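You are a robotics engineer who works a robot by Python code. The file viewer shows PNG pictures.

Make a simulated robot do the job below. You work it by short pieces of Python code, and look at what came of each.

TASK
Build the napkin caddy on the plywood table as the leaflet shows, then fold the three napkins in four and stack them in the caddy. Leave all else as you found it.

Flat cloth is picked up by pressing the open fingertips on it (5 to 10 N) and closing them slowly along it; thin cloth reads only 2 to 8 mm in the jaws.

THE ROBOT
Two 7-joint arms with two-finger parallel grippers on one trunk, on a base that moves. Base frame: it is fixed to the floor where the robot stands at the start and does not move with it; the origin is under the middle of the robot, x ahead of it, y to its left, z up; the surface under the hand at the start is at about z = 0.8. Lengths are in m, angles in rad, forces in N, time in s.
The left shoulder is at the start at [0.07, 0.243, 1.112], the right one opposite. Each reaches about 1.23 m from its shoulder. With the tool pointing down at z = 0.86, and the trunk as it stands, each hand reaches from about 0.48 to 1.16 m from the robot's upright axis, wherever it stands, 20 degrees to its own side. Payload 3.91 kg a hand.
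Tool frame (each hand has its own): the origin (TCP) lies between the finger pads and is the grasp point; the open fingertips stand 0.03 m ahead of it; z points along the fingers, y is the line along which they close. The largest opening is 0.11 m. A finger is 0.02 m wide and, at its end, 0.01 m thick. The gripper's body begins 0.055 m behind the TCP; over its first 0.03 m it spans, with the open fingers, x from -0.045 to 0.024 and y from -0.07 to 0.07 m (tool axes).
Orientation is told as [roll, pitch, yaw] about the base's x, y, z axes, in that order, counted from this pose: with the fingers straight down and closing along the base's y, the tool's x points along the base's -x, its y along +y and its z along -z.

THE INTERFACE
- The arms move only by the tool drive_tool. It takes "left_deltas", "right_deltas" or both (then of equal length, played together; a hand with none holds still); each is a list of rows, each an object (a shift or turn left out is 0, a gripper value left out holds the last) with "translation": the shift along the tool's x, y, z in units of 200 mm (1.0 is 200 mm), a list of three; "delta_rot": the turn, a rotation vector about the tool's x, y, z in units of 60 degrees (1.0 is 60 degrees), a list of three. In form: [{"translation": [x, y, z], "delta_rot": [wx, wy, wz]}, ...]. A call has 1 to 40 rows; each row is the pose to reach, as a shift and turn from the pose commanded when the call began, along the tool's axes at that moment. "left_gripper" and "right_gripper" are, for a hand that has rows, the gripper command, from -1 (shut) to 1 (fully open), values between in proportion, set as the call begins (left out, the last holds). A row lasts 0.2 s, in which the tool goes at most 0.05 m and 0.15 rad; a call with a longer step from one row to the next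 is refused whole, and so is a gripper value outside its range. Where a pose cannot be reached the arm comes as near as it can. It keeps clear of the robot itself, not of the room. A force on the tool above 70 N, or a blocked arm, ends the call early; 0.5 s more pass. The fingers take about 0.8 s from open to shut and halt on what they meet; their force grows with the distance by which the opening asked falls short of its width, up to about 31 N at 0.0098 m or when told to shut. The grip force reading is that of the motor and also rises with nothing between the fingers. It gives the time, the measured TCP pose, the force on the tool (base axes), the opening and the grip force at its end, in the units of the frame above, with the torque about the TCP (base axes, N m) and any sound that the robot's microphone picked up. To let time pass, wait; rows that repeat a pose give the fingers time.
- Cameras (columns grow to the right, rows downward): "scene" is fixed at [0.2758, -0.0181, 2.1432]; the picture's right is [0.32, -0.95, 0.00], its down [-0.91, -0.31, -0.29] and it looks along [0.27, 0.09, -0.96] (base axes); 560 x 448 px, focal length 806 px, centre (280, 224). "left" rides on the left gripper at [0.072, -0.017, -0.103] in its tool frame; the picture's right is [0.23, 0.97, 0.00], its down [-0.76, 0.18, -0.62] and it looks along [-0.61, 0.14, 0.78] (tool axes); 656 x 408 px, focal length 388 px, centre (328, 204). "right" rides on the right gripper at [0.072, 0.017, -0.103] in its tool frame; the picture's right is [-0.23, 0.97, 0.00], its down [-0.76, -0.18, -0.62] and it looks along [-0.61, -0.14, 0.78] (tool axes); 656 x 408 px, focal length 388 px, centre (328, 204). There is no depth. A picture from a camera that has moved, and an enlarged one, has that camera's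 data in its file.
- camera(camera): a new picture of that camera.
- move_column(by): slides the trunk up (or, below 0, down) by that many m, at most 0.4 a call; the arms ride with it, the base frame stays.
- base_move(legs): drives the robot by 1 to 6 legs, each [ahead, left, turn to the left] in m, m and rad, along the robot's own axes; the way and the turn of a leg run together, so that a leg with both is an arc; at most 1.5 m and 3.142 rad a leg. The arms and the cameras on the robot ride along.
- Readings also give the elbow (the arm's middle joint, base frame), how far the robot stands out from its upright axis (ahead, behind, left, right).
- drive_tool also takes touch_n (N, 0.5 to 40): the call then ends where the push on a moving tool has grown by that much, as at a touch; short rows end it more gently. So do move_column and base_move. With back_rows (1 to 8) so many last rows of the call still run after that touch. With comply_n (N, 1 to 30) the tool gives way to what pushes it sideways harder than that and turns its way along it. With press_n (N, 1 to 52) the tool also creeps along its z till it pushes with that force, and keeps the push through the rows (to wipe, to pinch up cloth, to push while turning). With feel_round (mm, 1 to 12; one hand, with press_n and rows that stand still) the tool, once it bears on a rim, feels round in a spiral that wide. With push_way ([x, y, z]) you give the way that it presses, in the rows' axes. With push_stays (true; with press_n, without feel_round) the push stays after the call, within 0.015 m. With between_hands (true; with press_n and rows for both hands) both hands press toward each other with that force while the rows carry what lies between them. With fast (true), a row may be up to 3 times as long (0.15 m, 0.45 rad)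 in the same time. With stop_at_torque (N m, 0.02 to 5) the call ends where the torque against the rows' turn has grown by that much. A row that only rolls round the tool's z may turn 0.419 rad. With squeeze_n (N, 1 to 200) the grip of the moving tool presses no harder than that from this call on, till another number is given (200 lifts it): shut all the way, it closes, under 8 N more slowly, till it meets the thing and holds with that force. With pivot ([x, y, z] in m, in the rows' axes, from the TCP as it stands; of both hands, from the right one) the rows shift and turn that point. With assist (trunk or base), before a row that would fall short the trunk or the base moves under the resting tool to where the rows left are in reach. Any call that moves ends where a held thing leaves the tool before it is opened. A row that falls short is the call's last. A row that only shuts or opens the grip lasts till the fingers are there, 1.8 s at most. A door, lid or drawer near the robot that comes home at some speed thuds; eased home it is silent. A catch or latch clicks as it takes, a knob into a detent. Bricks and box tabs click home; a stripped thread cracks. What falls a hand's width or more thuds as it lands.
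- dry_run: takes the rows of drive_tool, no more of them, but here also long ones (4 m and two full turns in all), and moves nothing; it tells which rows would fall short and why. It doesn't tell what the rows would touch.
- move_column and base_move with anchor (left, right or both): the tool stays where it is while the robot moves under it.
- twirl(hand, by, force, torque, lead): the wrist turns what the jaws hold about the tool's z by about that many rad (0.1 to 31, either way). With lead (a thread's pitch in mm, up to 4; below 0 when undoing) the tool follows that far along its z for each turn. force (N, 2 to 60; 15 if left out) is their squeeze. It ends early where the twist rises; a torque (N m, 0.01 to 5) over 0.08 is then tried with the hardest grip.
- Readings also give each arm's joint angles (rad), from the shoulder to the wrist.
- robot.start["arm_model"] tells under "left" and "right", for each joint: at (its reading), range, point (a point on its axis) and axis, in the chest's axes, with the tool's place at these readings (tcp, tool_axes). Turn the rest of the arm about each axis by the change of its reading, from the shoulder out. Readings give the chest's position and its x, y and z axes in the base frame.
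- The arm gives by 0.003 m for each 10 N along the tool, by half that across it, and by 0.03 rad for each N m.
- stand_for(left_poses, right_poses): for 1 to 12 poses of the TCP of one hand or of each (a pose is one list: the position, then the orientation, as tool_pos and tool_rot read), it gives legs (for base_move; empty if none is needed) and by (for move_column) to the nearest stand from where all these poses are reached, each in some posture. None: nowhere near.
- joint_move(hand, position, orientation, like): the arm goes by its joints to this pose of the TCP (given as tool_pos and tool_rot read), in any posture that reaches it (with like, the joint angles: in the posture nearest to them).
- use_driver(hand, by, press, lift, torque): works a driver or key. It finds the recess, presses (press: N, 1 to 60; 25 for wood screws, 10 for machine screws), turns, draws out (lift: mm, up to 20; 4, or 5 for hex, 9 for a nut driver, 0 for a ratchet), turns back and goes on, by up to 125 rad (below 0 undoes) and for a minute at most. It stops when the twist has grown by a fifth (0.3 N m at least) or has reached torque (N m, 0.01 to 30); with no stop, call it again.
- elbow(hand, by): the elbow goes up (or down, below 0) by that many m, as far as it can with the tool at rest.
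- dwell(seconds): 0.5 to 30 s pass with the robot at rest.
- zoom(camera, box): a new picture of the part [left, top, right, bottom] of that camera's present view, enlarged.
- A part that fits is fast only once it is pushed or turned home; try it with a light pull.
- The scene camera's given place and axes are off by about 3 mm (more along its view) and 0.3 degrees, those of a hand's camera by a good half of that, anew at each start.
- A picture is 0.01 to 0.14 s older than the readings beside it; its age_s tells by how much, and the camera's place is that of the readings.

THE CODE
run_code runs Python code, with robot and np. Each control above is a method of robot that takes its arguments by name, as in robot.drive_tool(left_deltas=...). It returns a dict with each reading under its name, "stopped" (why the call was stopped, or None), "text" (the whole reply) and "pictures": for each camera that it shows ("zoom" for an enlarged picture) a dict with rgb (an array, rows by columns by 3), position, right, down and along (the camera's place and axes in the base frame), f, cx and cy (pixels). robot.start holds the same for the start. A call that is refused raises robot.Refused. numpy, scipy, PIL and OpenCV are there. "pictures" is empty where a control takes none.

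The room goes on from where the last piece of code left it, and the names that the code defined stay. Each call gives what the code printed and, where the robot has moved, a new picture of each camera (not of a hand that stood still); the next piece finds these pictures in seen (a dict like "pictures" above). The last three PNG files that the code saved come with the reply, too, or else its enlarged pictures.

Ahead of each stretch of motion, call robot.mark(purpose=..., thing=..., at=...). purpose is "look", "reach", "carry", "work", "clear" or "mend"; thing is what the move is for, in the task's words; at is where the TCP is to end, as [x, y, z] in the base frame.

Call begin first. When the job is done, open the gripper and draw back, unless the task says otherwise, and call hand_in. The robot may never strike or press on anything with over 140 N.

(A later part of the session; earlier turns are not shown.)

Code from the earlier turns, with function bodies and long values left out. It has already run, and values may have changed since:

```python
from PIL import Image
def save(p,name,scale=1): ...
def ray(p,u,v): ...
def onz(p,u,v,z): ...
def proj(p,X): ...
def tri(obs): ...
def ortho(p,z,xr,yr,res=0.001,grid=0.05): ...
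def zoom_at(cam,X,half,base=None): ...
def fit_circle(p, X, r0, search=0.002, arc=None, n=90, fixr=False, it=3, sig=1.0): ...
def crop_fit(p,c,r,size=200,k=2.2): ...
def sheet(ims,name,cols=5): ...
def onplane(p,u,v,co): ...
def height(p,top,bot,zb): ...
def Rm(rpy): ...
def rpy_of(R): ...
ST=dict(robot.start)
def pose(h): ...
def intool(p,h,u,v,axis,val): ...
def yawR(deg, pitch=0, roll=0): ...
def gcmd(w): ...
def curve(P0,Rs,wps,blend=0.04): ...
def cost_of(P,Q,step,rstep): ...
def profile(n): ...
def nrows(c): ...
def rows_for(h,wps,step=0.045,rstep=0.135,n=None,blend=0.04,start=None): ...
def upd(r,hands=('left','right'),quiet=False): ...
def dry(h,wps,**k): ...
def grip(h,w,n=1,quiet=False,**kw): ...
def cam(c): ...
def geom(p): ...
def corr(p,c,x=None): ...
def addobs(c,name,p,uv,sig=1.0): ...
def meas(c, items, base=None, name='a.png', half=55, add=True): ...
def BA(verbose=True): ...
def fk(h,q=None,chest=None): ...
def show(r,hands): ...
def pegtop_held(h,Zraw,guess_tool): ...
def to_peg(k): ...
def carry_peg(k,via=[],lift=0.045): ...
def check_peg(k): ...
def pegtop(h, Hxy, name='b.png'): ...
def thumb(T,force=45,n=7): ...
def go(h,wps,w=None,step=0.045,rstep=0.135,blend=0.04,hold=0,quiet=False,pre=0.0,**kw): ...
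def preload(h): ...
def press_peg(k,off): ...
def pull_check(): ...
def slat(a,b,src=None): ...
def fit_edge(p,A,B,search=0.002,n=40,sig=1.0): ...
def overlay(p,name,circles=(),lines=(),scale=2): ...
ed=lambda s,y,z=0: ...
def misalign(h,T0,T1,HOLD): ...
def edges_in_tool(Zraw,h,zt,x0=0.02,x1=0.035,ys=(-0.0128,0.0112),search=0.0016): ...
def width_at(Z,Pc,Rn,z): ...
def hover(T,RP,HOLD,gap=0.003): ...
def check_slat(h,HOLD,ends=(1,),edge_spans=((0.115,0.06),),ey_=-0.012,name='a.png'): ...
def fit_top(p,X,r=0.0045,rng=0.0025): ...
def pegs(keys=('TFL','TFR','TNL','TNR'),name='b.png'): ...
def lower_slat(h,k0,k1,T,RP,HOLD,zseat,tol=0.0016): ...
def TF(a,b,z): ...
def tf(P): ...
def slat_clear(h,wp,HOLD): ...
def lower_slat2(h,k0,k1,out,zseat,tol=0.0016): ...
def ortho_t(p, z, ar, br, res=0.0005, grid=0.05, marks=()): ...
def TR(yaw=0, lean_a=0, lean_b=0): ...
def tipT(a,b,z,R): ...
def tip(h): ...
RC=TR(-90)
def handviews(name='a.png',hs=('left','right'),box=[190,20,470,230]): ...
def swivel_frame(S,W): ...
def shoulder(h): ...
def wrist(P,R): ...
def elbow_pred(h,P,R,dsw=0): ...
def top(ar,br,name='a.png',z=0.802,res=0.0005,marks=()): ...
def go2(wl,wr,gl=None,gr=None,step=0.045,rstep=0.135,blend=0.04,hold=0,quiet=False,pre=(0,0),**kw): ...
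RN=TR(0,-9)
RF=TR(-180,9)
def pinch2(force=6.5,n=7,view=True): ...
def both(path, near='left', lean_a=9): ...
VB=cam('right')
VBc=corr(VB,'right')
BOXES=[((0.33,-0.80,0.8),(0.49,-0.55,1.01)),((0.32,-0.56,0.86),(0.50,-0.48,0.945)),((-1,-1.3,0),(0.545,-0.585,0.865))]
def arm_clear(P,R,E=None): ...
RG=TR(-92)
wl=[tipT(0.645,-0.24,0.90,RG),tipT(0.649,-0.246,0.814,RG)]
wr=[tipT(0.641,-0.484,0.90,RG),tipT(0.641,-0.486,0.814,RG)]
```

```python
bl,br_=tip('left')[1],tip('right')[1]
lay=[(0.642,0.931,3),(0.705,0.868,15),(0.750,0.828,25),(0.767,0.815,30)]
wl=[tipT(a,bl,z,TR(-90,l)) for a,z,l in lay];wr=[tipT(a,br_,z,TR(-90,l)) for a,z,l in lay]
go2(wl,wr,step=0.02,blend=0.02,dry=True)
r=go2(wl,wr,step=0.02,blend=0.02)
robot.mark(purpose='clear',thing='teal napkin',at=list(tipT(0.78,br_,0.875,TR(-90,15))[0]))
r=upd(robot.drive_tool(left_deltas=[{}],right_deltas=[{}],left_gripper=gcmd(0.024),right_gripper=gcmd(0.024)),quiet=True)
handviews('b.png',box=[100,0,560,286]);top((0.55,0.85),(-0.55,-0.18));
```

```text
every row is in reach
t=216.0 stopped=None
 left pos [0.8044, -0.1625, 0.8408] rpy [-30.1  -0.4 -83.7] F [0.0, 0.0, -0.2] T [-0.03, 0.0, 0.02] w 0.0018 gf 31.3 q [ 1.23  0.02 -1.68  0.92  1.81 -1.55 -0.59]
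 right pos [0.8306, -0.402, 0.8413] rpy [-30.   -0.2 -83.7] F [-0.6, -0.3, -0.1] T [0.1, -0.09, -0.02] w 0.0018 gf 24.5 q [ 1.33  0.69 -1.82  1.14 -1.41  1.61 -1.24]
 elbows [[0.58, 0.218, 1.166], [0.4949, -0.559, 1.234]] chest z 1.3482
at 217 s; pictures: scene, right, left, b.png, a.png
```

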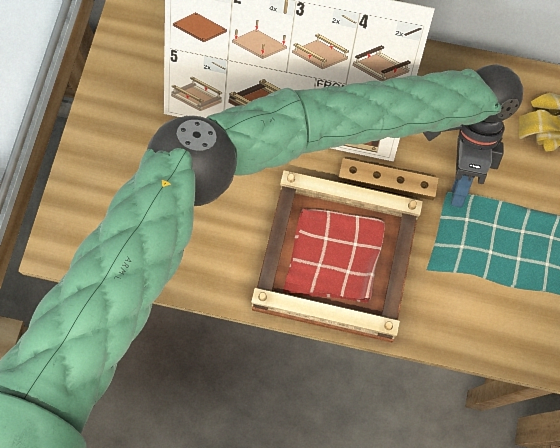

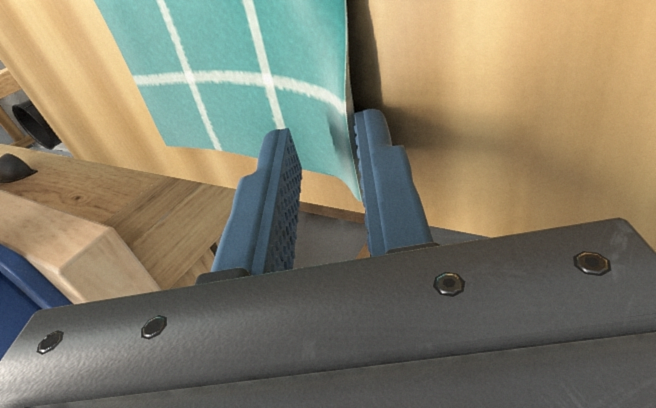

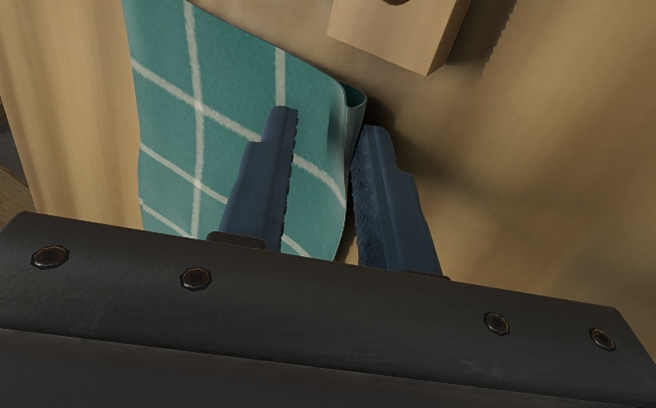

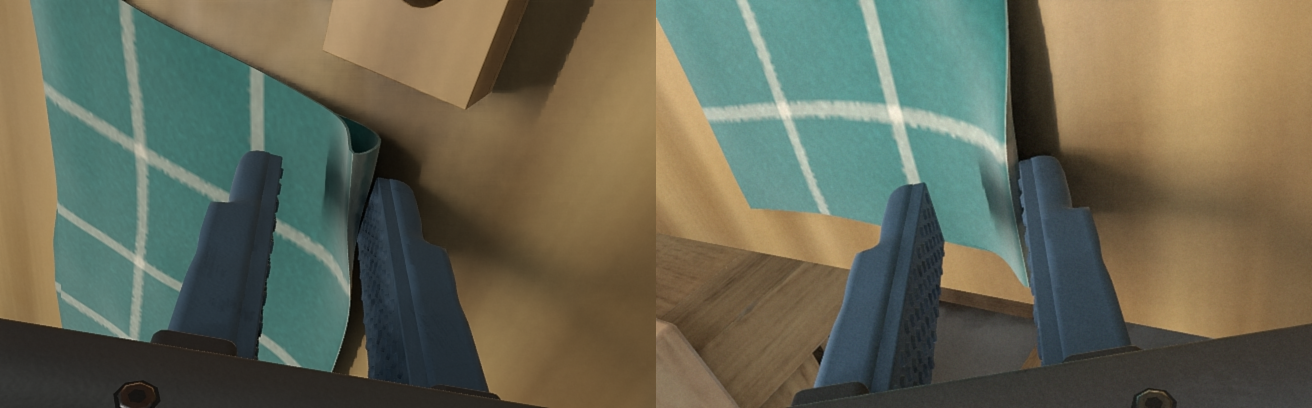

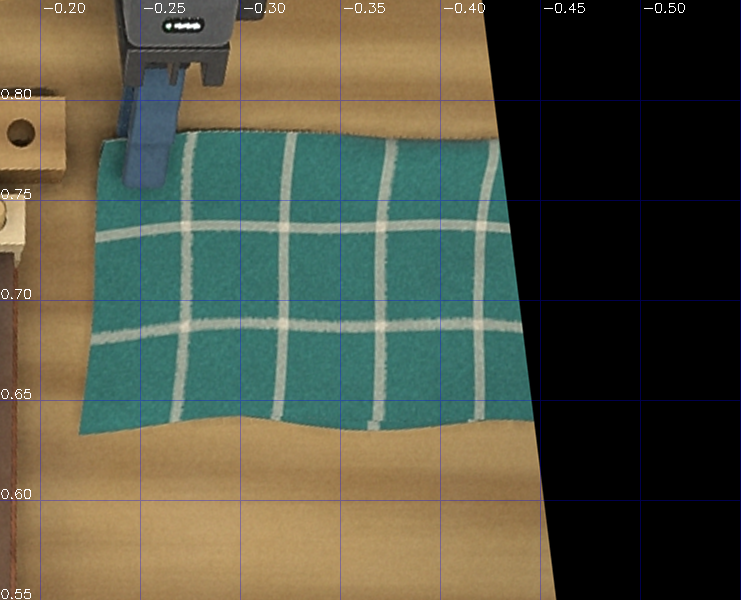

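```python
wl=[tipT(0.79,bl,0.84,TR(-90,25)),tipT(0.78,bl,0.875,TR(-95,15)),tipT(0.768,bl-0.005,0.885,TR(-145,10)),tipT(0.758,-0.35,0.875,RF)]
wr=[tipT(0.79,br_,0.84,TR(-90,25)),tipT(0.775,br_,0.875,TR(-85,15)),tipT(0.685,br_+0.01,0.885,TR(-40,3)),tipT(0.66,-0.385,0.875,RN)]
go2(wl+[tipT(0.753,-0.369,0.803,RF)],wr+[tipT(0.667,-0.369,0.803,RN)],step=0.035,blend=0.02,dry=True)
print([arm_clear(*w) for w in wr],arm_clear(*tipT(0.667,-0.369,0.803,RN)))
robot.mark(purpose='reach',thing='teal napkin, middle line',at=list(tipT(0.667,-0.369,0.803,RN)[0]))
r=go2(wl,wr,step=0.035,blend=0.02)
Image.fromarray(np.hstack([ortho_t(corr(cam(h),h),0.802,(0.60,0.82),(-0.55,-0.19),0.0005) for h in ('left','right')])).save('a.png')
```

```text
every row is in reach
[np.float64(0.133), np.float64(0.161), np.float64(0.13), np.float64(0.117)] 0.072
t=220.3 stopped=None
 left pos [0.7964, -0.2651, 0.9042] rpy [  -0.1   -8.6 -174. ] F [0.2, 0.1, -0.2] T [0.0, 0.03, 0.01] w 0.0238 gf 0.1 q [ 1.34 -0.06 -1.72  1.09  1.57 -1.38 -1.89]
 right pos [0.6931, -0.3106, 0.9041] rpy [-0.2 -9.1  6.3] F [0.6, 0.0, -0.9] T [-0.01, 0.07, -0.01] w 0.0238 gf 0.0 q [ 1.4   1.02 -1.86  1.98 -1.99  1.12 -2.17]
 elbows [[0.593, 0.176, 1.221], [0.377, -0.684, 1.285]] chest z 1.3477
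at 220 s; pictures: scene, right, left, a.png
```

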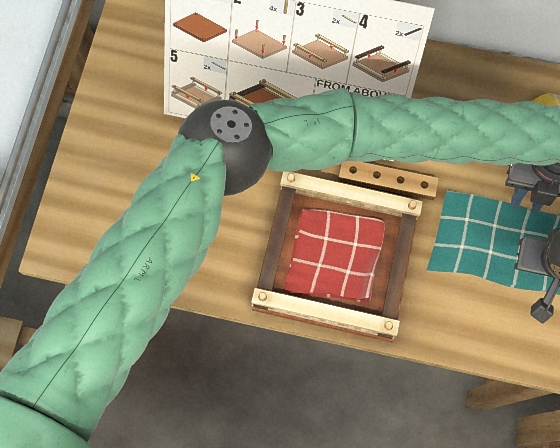

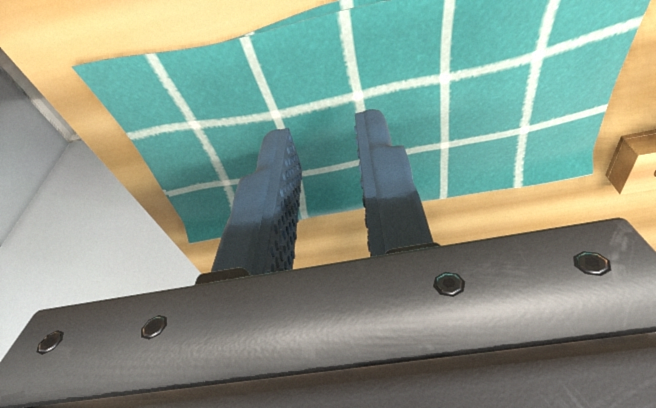

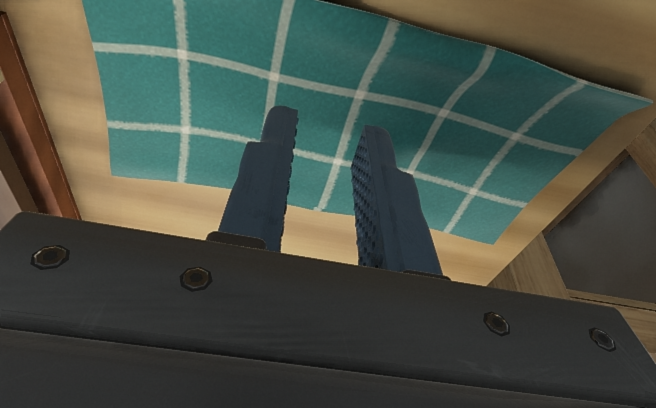

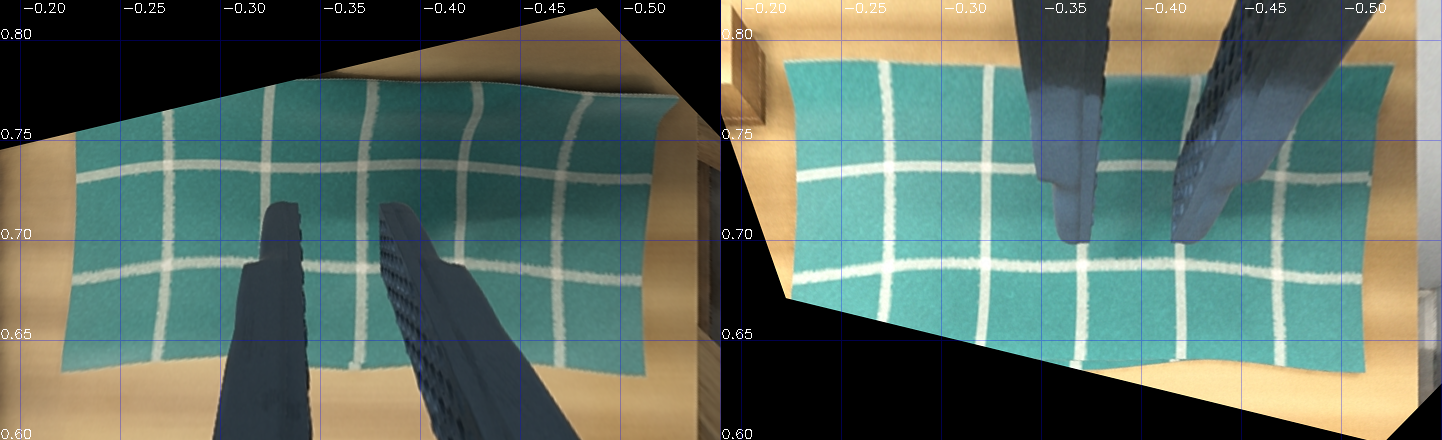

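```python
r=go2([tipT(0.755,-0.372,0.84,RF),tipT(0.754,-0.372,0.814,RF)],[tipT(0.665,-0.368,0.84,RN),tipT(0.666,-0.368,0.814,RN)],gl=0.038,gr=0.038,step=0.03,blend=0.015,quiet=True)
pinch2()
tl,tr_=tip('left'),tip('right');DL=tr_-(tl+tr_)/2;DL[2]=0;c=(tl+tr_)/2;print(tl,tr_,DL)
if min(ST['left_grip_width'],ST['right_grip_width'])>0.001:
    robot.mark(purpose='work',thing='fold the teal napkin in four',at=list(tipT(0.58,-0.25,0.95,RN)[0]))
    wl,wr=both([(c[0],c[1],0.90,0),(0.68,-0.35,0.955,0),(0.623,-0.25,0.952,0)],near='right')
    r=go2(wl,wr,step=0.022,blend=0.03,pre=(preload('left'),preload('right')),hold=1)
    handviews('c.png',box=[100,0,560,286]);top((0.46,0.80),(-0.40,0.10))
```

```text
pressed [ 0.7523 -0.3723  0.803 ] [ 0.6683 -0.3679  0.8031] [0.7, 1.4, 6.7] [1.0, -0.7, 7.9]
t=225.4 stopped=None
 left pos [0.7925, -0.2876, 0.8326] rpy [   0.1   -8.9 -173.7] F [1.1, 0.2, 6.4] T [0.01, -0.01, 0.0] w 0.0018 gf 31.0 q [ 1.25 -0.13 -1.74  0.94  1.52 -1.34 -1.95]
 right pos [0.7005, -0.293, 0.8326] rpy [ 0.3 -9.   6.5] F [0.4, -0.2, 7.8] T [-0.06, 0.12, -0.01] w 0.0018 gf 31.0 q [ 1.32  0.94 -1.89  1.88 -2.05  1.03 -2.15]
 extra {'left_mean force': [0.79, 0.31, 6.35], 'right_mean force': [0.63, -0.02, 6.72]}
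 elbows [[0.572, 0.135, 1.175], [0.403, -0.659, 1.251]] chest z 1.3476
[ 0.7517 -0.3725  0.803 ] [ 0.669  -0.3676  0.803 ] [-0.0414  0.0025  0.    ]
t=228.7 stopped=None
 left pos [0.6936, -0.1781, 0.9826] rpy [   0.1   -9.5 -173.7] F [-0.2, 0.2, -0.4] T [-0.02, 0.06, -0.01] w 0.0018 gf 30.6 q [ 1.4   0.19 -1.68  1.58  1.56 -1.44 -1.64]
 right pos [0.6007, -0.1835, 0.9816] rpy [-0.1 -9.   6. ] F [0.9, 0.0, -0.8] T [-0.02, 0.05, -0.02] w 0.0018 gf 31.4 q [ 1.45  0.92 -1.83  2.24 -2.02  1.3  -1.84]
 elbows [[0.599, 0.311, 1.254], [0.425, -0.649, 1.298]] chest z 1.349
at 229 s; pictures: scene, right, left, b.png, c.png, a.png
```

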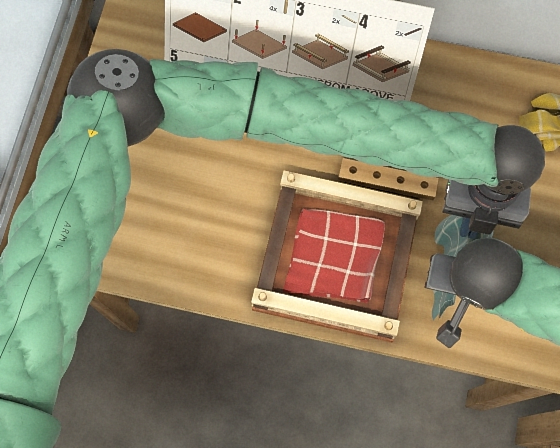

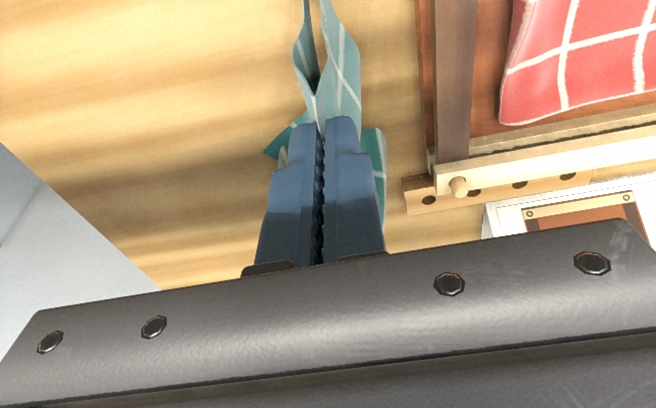

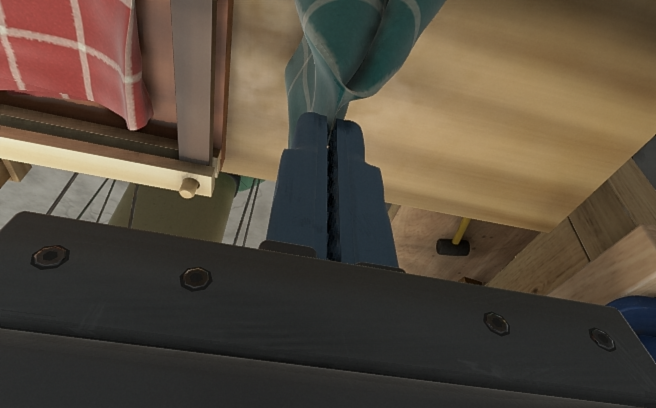

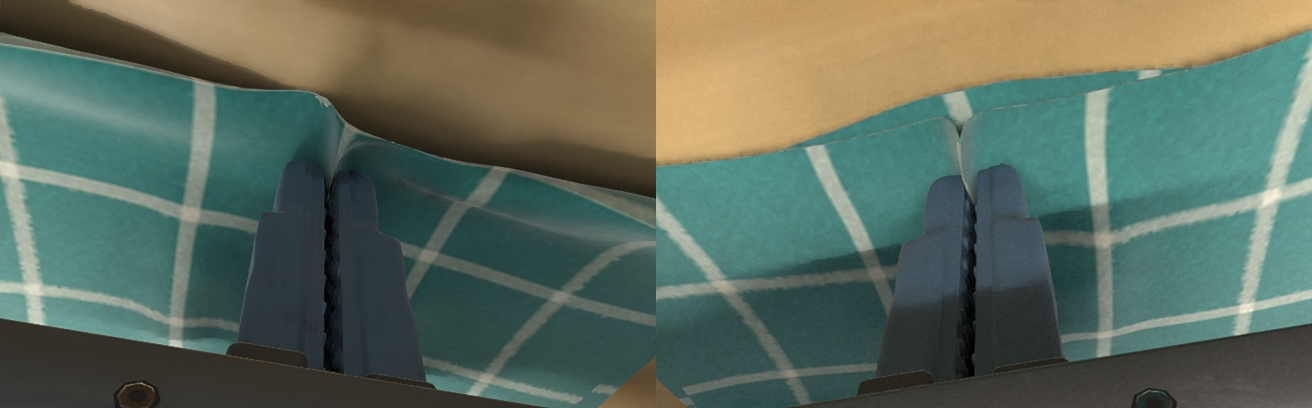

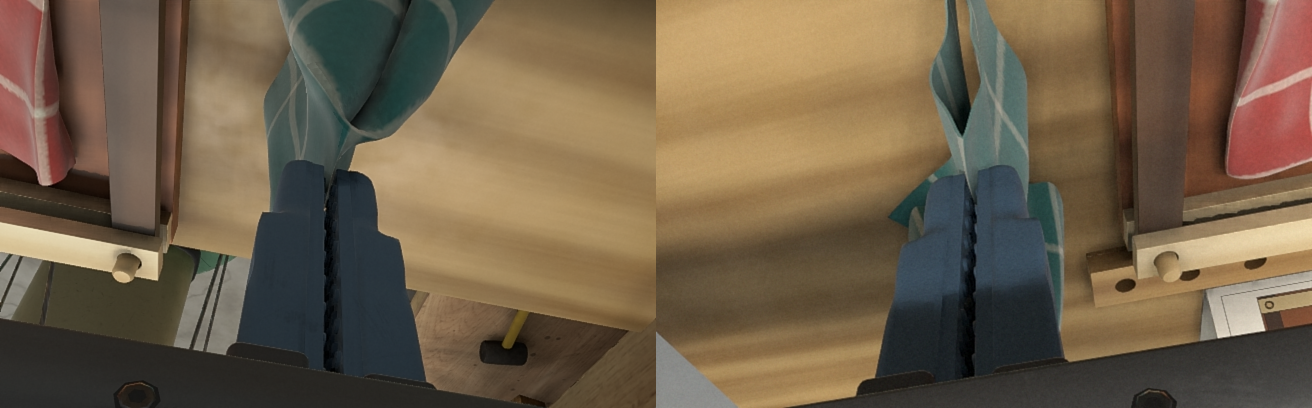

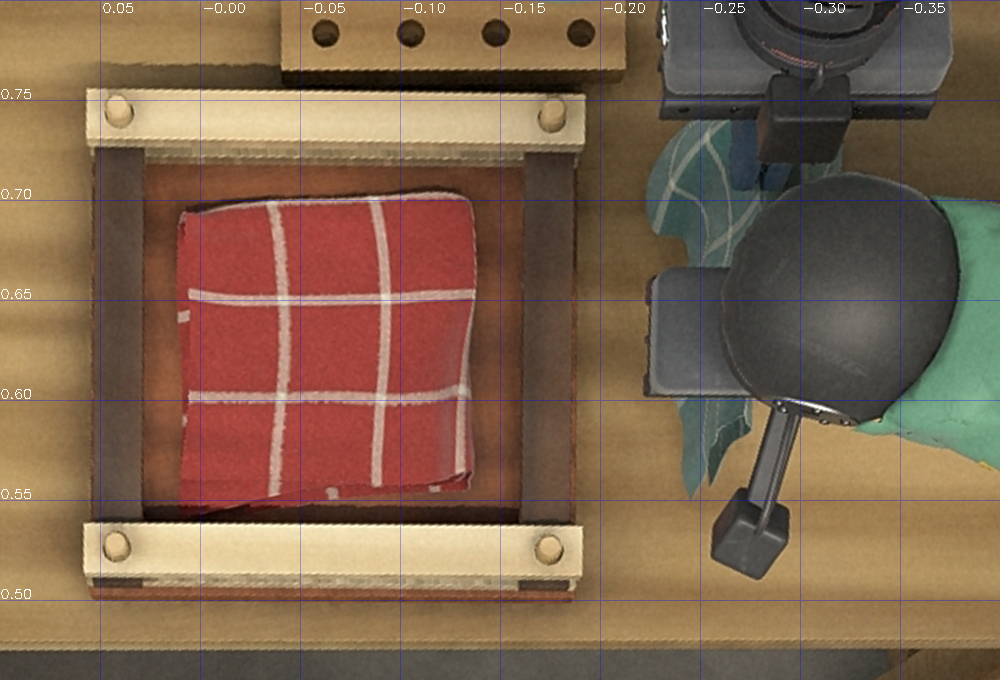

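```python
save(robot.zoom(camera='right',box=[220,0,420,200])['pictures']['zoom'],'a.png',2)
save(robot.zoom(camera='left',box=[240,0,480,170])['pictures']['zoom'],'b.png',1.8)
save(robot.zoom(camera='scene',box=[400,200,520,330])['pictures']['zoom'],'c.png',2)
```

```text
at 229 s; pictures: a.png, b.png, c.png
```

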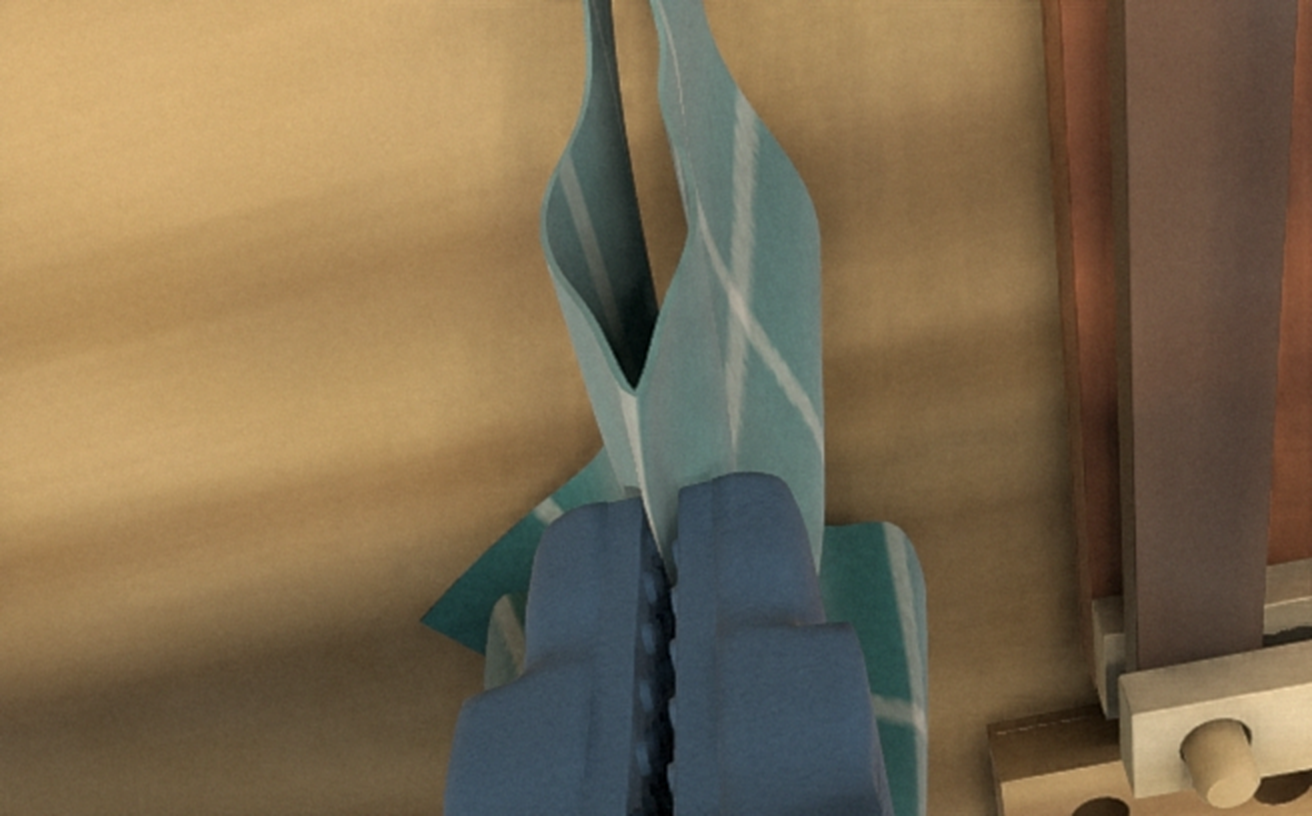

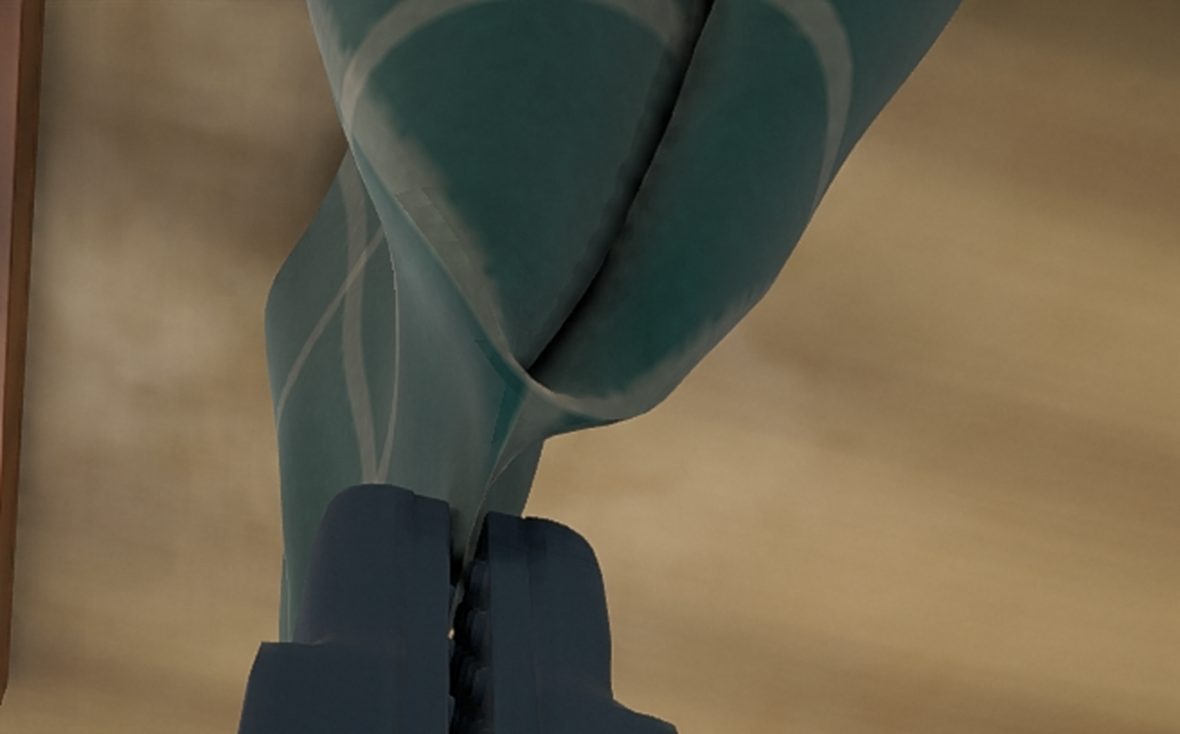

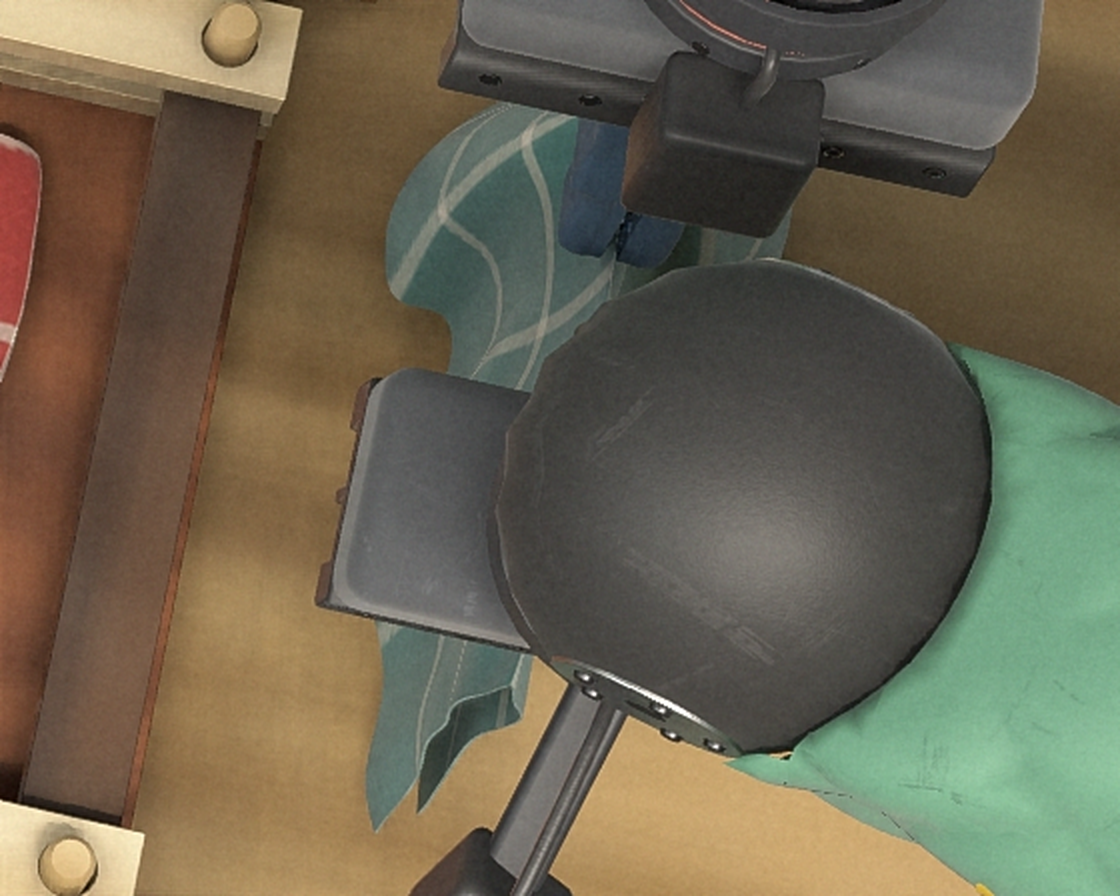

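```python
path=[(0.68,-0.31,1.02,0),(0.785,-0.37,1.03,0),(0.70,-0.37,0.93,0),(0.625,-0.37,0.865,0),(0.595,-0.37,0.845,0)]
wl,wr=both(path,near='right')
print([arm_clear(*w) for w in wr]);go2(wl,wr,step=0.028,blend=0.03,dry=True)
robot.mark(purpose='mend',thing='teal napkin: lower layer slipped out',at=list(wr[-1][0]))
r=go2(wl,wr,step=0.028,blend=0.03,hold=1)
handviews('b.png',box=[0,0,656,408]);top((0.50,0.95),(-0.55,-0.15));
```

```text
[np.float64(0.229), np.float64(0.236), np.float64(0.146), np.float64(0.091), np.float64(0.074)]
every row is in reach
t=233.7 stopped=None
 left pos [0.678, -0.2993, 0.8744] rpy [  -0.3   -8.8 -173.6] F [-0.3, 0.3, -0.1] T [-0.03, 0.01, 0.0] w 0.0018 gf 30.9 q [ 1.29 -0.05 -1.76  1.31  1.49 -1.35 -1.65]
 right pos [0.5856, -0.3047, 0.8745] rpy [ 0.  -9.   6.4] F [0.9, 0.2, -0.8] T [-0.04, 0.08, -0.01] w 0.0018 gf 30.7 q [ 1.33  1.1  -1.91  2.16 -2.16  1.12 -2.02]
 elbows [[0.586, 0.18, 1.194], [0.334, -0.709, 1.271]] chest z 1.3478
at 234 s; pictures: scene, right, left, b.png, a.png
```

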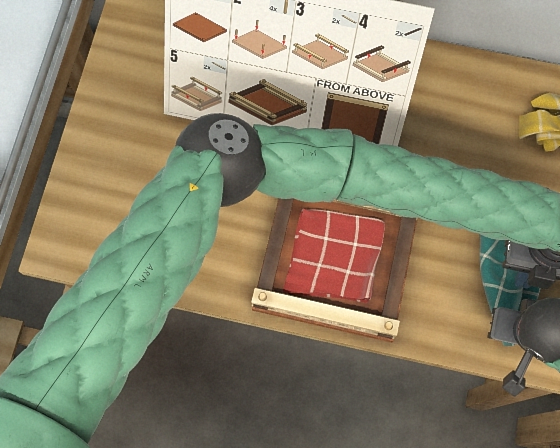

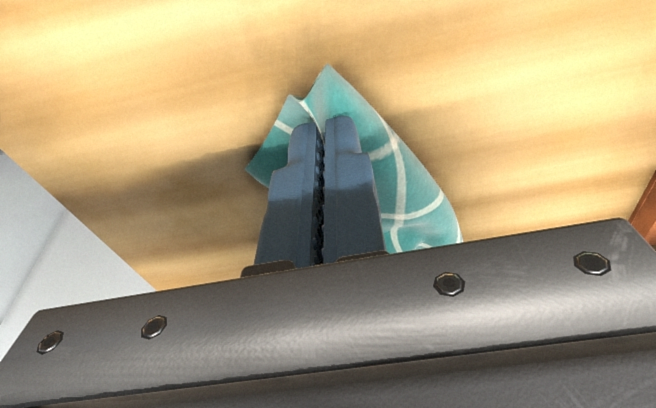

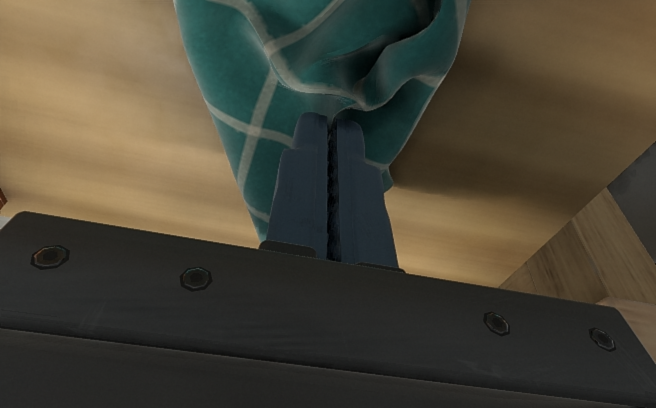

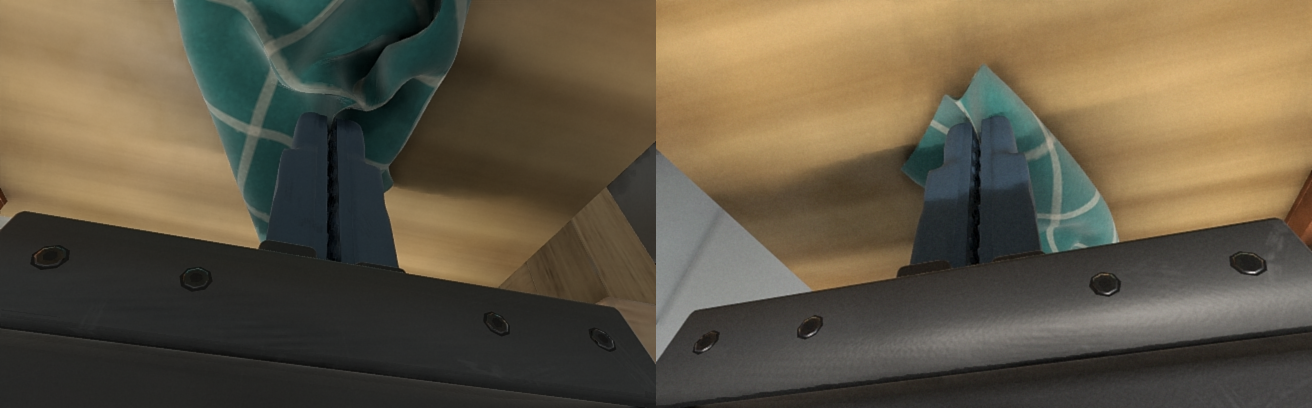

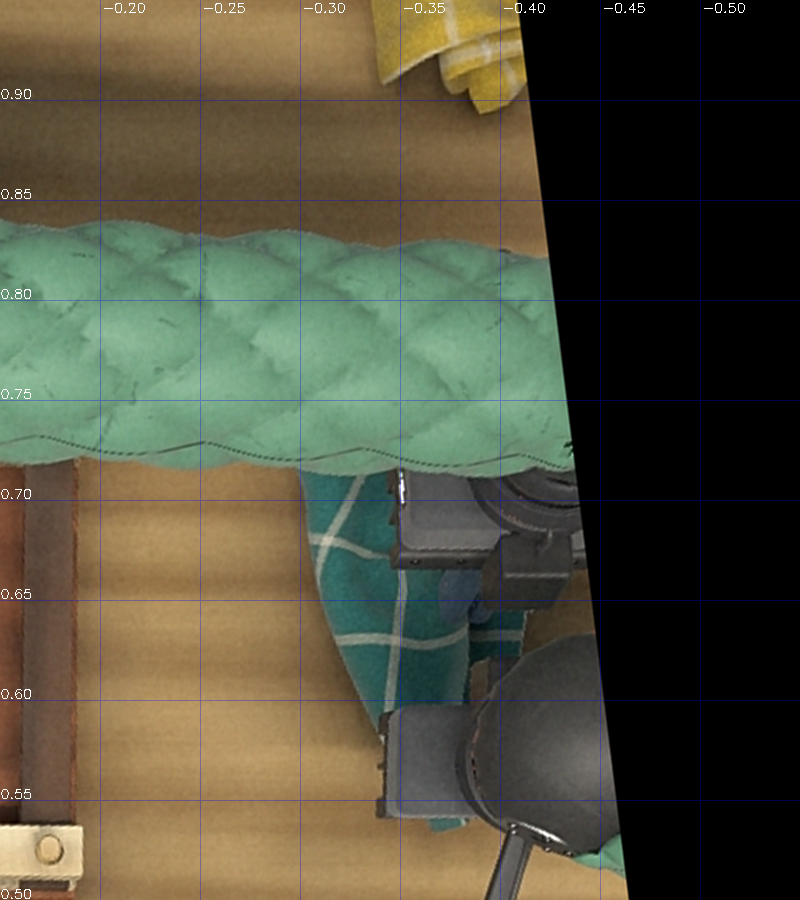

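```python
grip('left',0.03,quiet=True)
r=go('left',[tipT(0.645,-0.37,0.89,RF),tipT(0.79,-0.36,0.92,TR(-180,0))],step=0.035,blend=0.03)
VT=cam('left');save(VT,'b.png',1.8)
Image.fromarray(np.hstack([ortho_t(corr(VT,'left'),0.81,(0.5,0.9),(-0.52,-0.22),0.0005),top((0.5,0.9),(-0.52,-0.22),None,z=0.81)])).save('a.png')
```

```text
t=236.4 stopped=None
 left pos [0.8253, -0.2706, 0.9498] rpy [   0.3    0.1 -173.7] F [-0.1, 0.7, -0.4] T [-0.1, -0.02, -0.02] w 0.0298 gf 0.0 q [ 1.4  -0.05 -1.71  1.12  1.46 -1.36 -1.84]
 elbows [[0.599, 0.177, 1.25]] chest z 1.3473
at 236 s; pictures: scene, left, b.png, a.png
```

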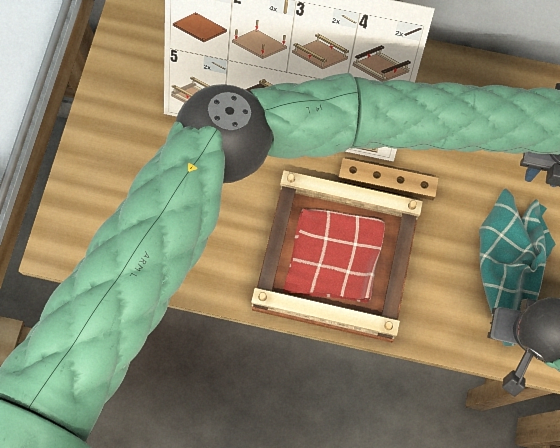

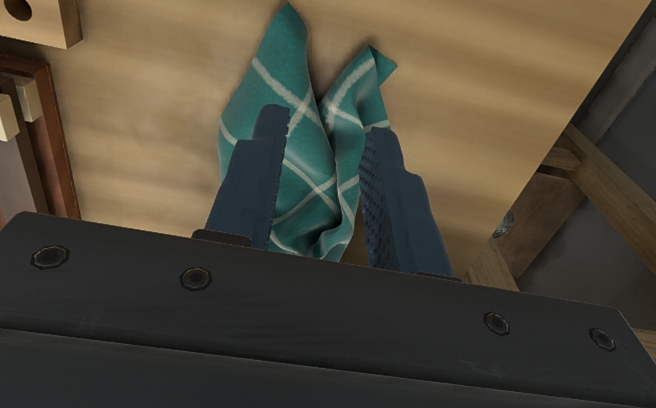

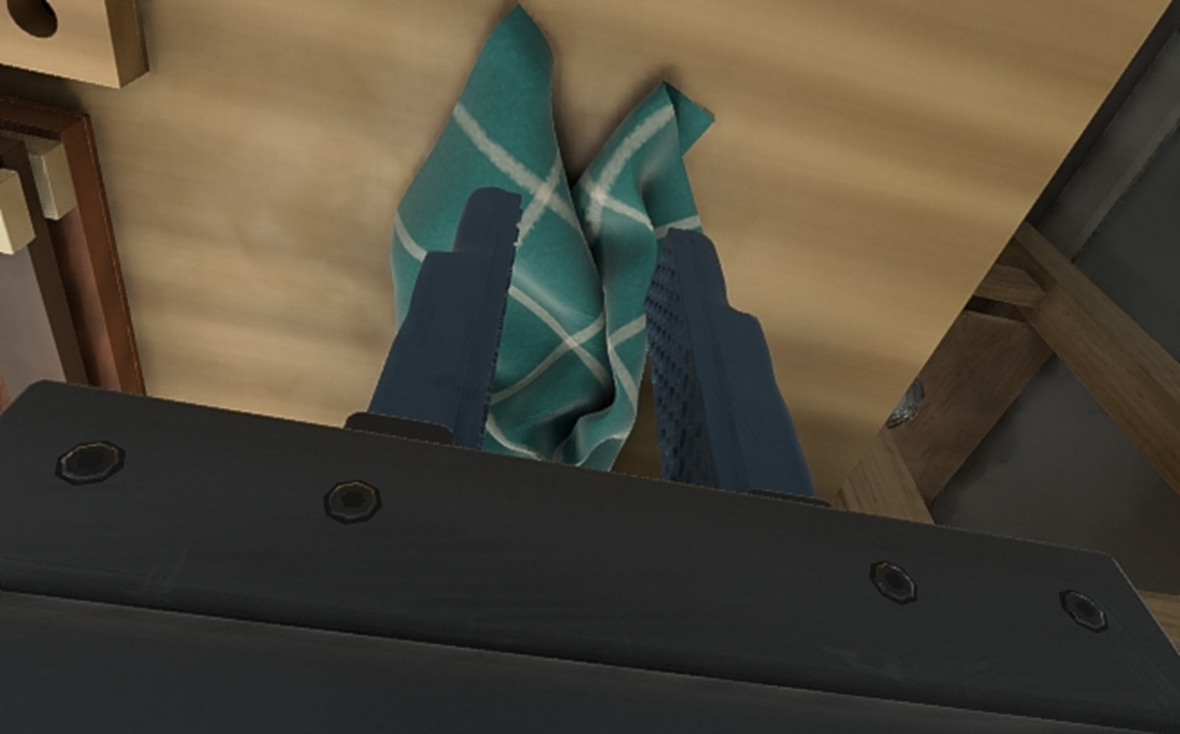

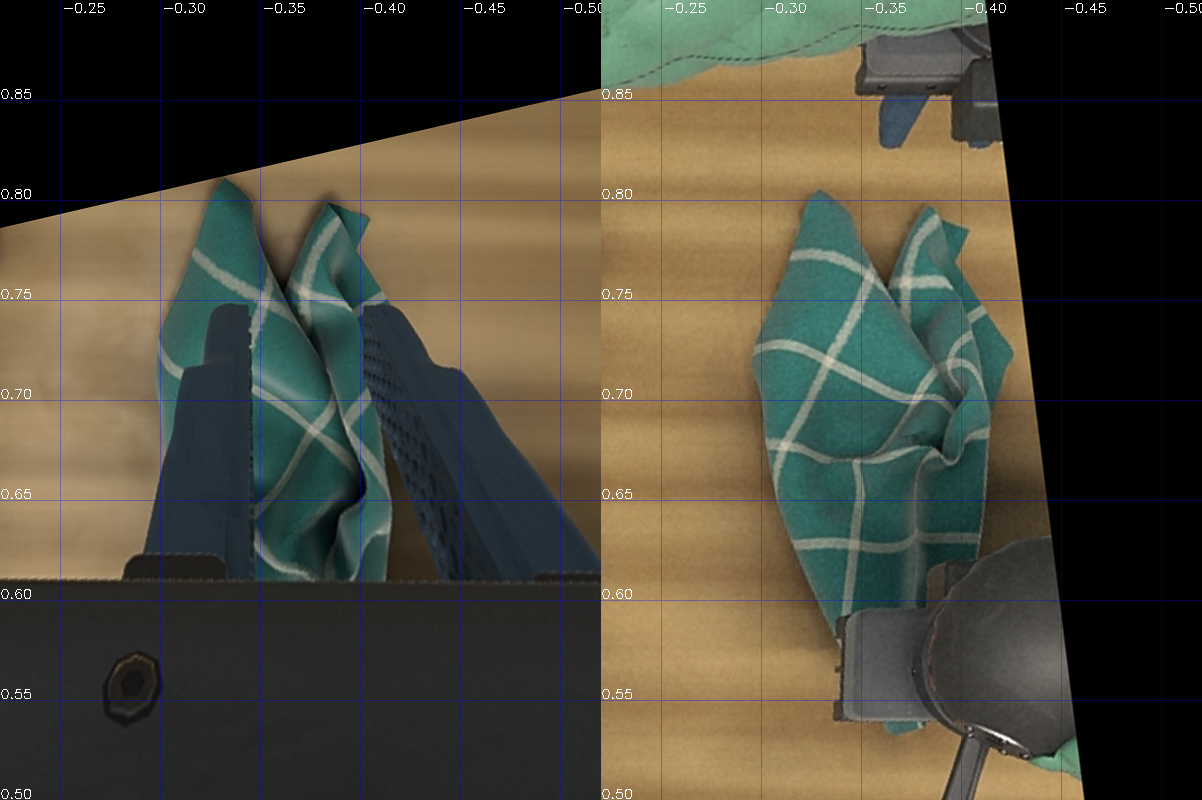

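```python
ZTl=robot.zoom(camera='left',box=[235,0,415,135])['pictures']['zoom'];save(ZTl,'a.png',2)
ZTs=robot.zoom(camera='scene',box=[468,180,560,270])['pictures']['zoom'];save(ZTs,'b.png',2)
```

```text
at 236 s; pictures: a.png, b.png
```

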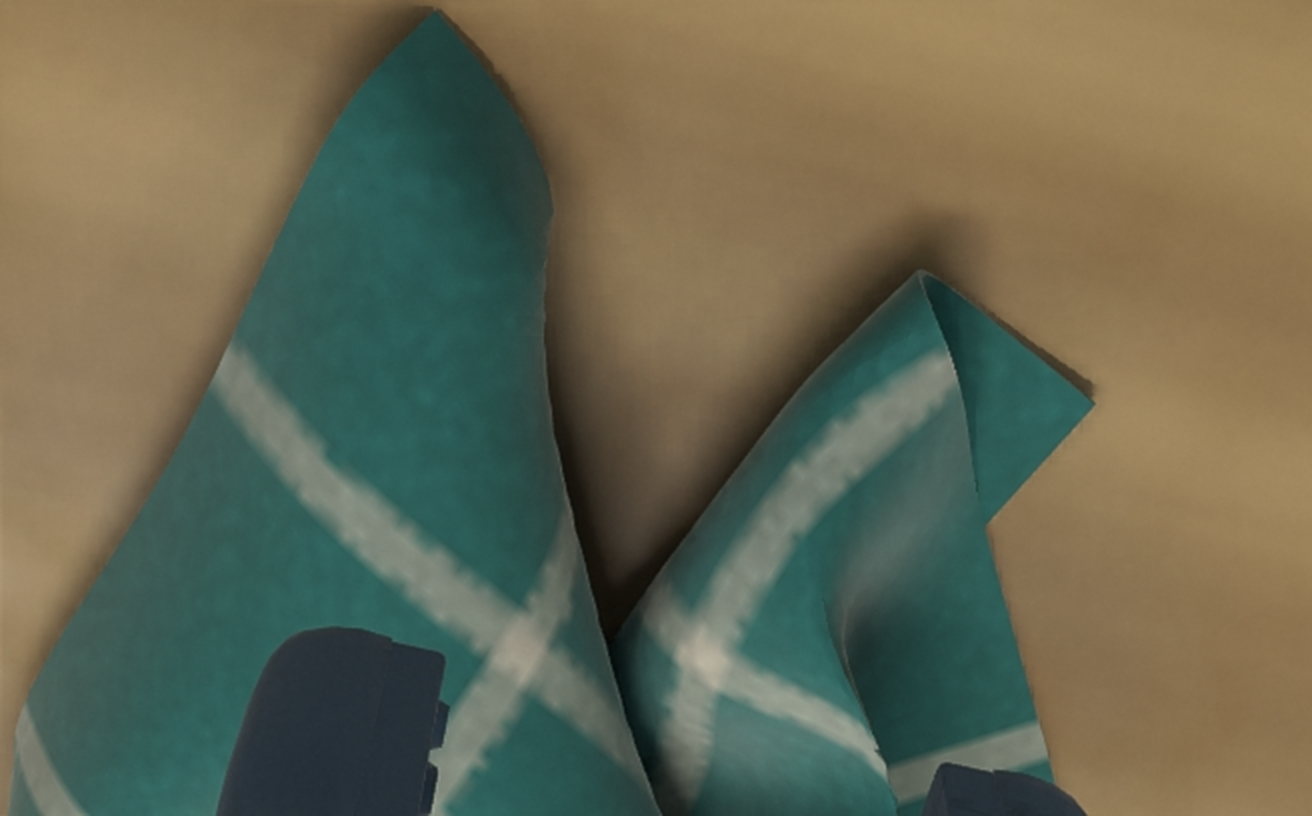

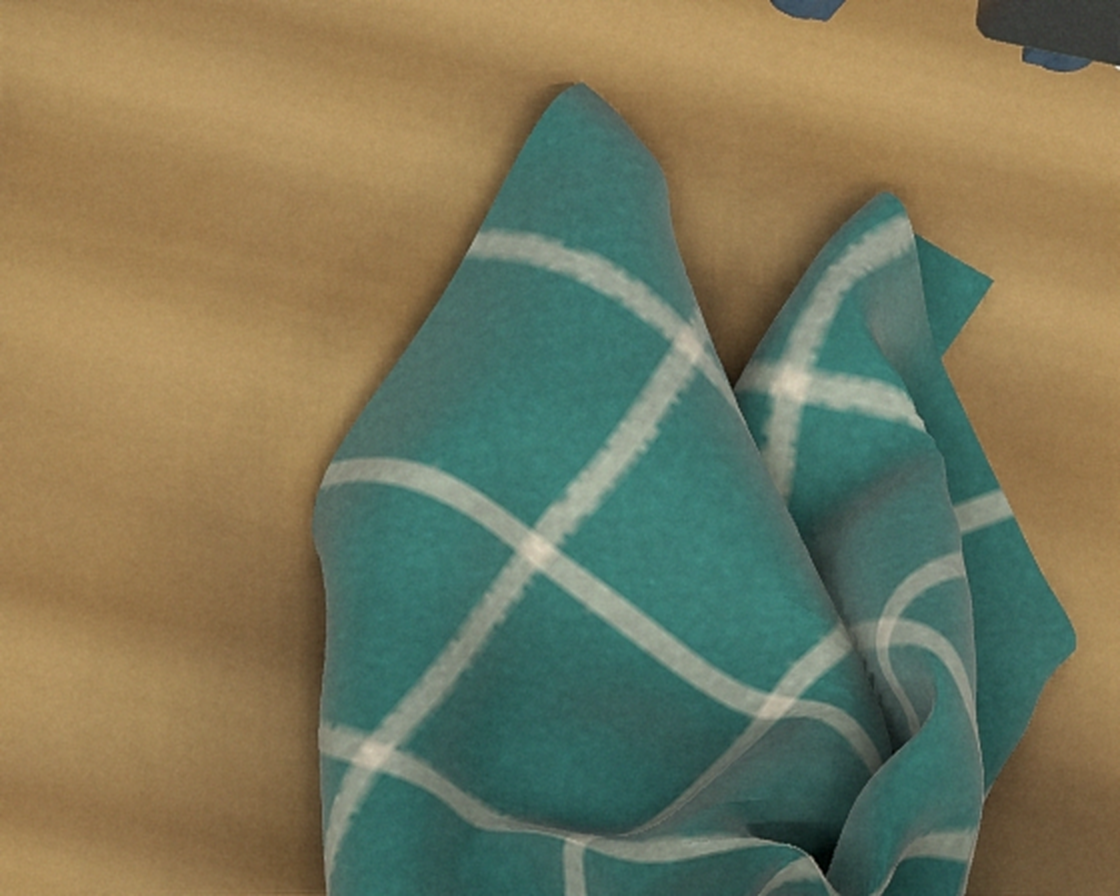

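```python
def pinch1(h,force=6.5,n=7):
    r=upd(robot.drive_tool(**{h+'_deltas':[{}]*n},press_n=force),quiet=True);print('pressed',tip(h),r[h+'_ft_force'])
    if r[h+'_ft_force'][2]<3:
        r=upd(robot.drive_tool(**{h+'_deltas':[{}]*3},press_n=force),quiet=True);print('pressed',tip(h),r[h+'_ft_force'])
    return upd(robot.drive_tool(**{h+'_deltas':[{}]*4,h+'_gripper':-1},press_n=force,squeeze_n=25),[h])
RB=TR(-180)
r=go('left',[tipT(0.791,-0.332,0.85,RB),tipT(0.791,-0.332,0.814,RB)],w=0.036,step=0.03,blend=0.02,quiet=True)
r=pinch1('left');handviews('b.png',hs=('left',),box=[100,0,560,286])
if ST['left_grip_width']>0.001:
    tr_=tip('right')
    r=go2([tipT(0.795,-0.315,0.835,RB),tipT(0.805,-0.24,0.845,TR(-165)),tipT(0.805,-0.205,0.845,TR(-160))],[tipT(tr_[0]+0.035,tr_[1],0.84,RN)],step=0.02,blend=0.02,pre=(preload('left'),0),hold=1)
top((0.5,0.9),(-0.48,-0.15),z=0.81);
```

```text
pressed [ 0.7901 -0.3319  0.8001] [-2.2, -0.5, 5.4]
t=241.6 stopped=None
 left pos [0.8219, -0.2439, 0.83] rpy [   0.1    0.  -173.9] F [0.7, -1.1, 6.7] T [-0.01, 0.05, 0.0] w 0.0020 gf 16.6 q [ 1.27 -0.05 -1.77  1.03  1.39 -1.26 -1.89]
 extra {'left_mean force': [0.47, -0.79, 6.51], 'right_mean force': [0.6, 0.07, -0.87]}
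 elbows [[0.582, 0.178, 1.184]] chest z 1.3479
t=243.8 stopped=None
 left pos [0.8221, -0.1153, 0.876] rpy [  -0.3   -0.3 -153.6] F [-0.5, -0.2, -0.6] T [-0.01, -0.02, -0.03] w 0.0020 gf 31.3 q [ 1.32  0.2  -1.73  1.32  1.38 -1.31 -1.52]
 right pos [0.621, -0.3009, 0.8698] rpy [ 0.  -9.   6.4] F [0.3, 0.3, -1.0] T [-0.02, 0.01, -0.02] w 0.0018 gf 31.3 q [ 1.33  1.06 -1.89  2.09 -2.12  1.1  -2.06]
 elbows [[0.589, 0.315, 1.211], [0.353, -0.698, 1.267]] chest z 1.3476
at 244 s; pictures: scene, right, left, b.png, a.png
```

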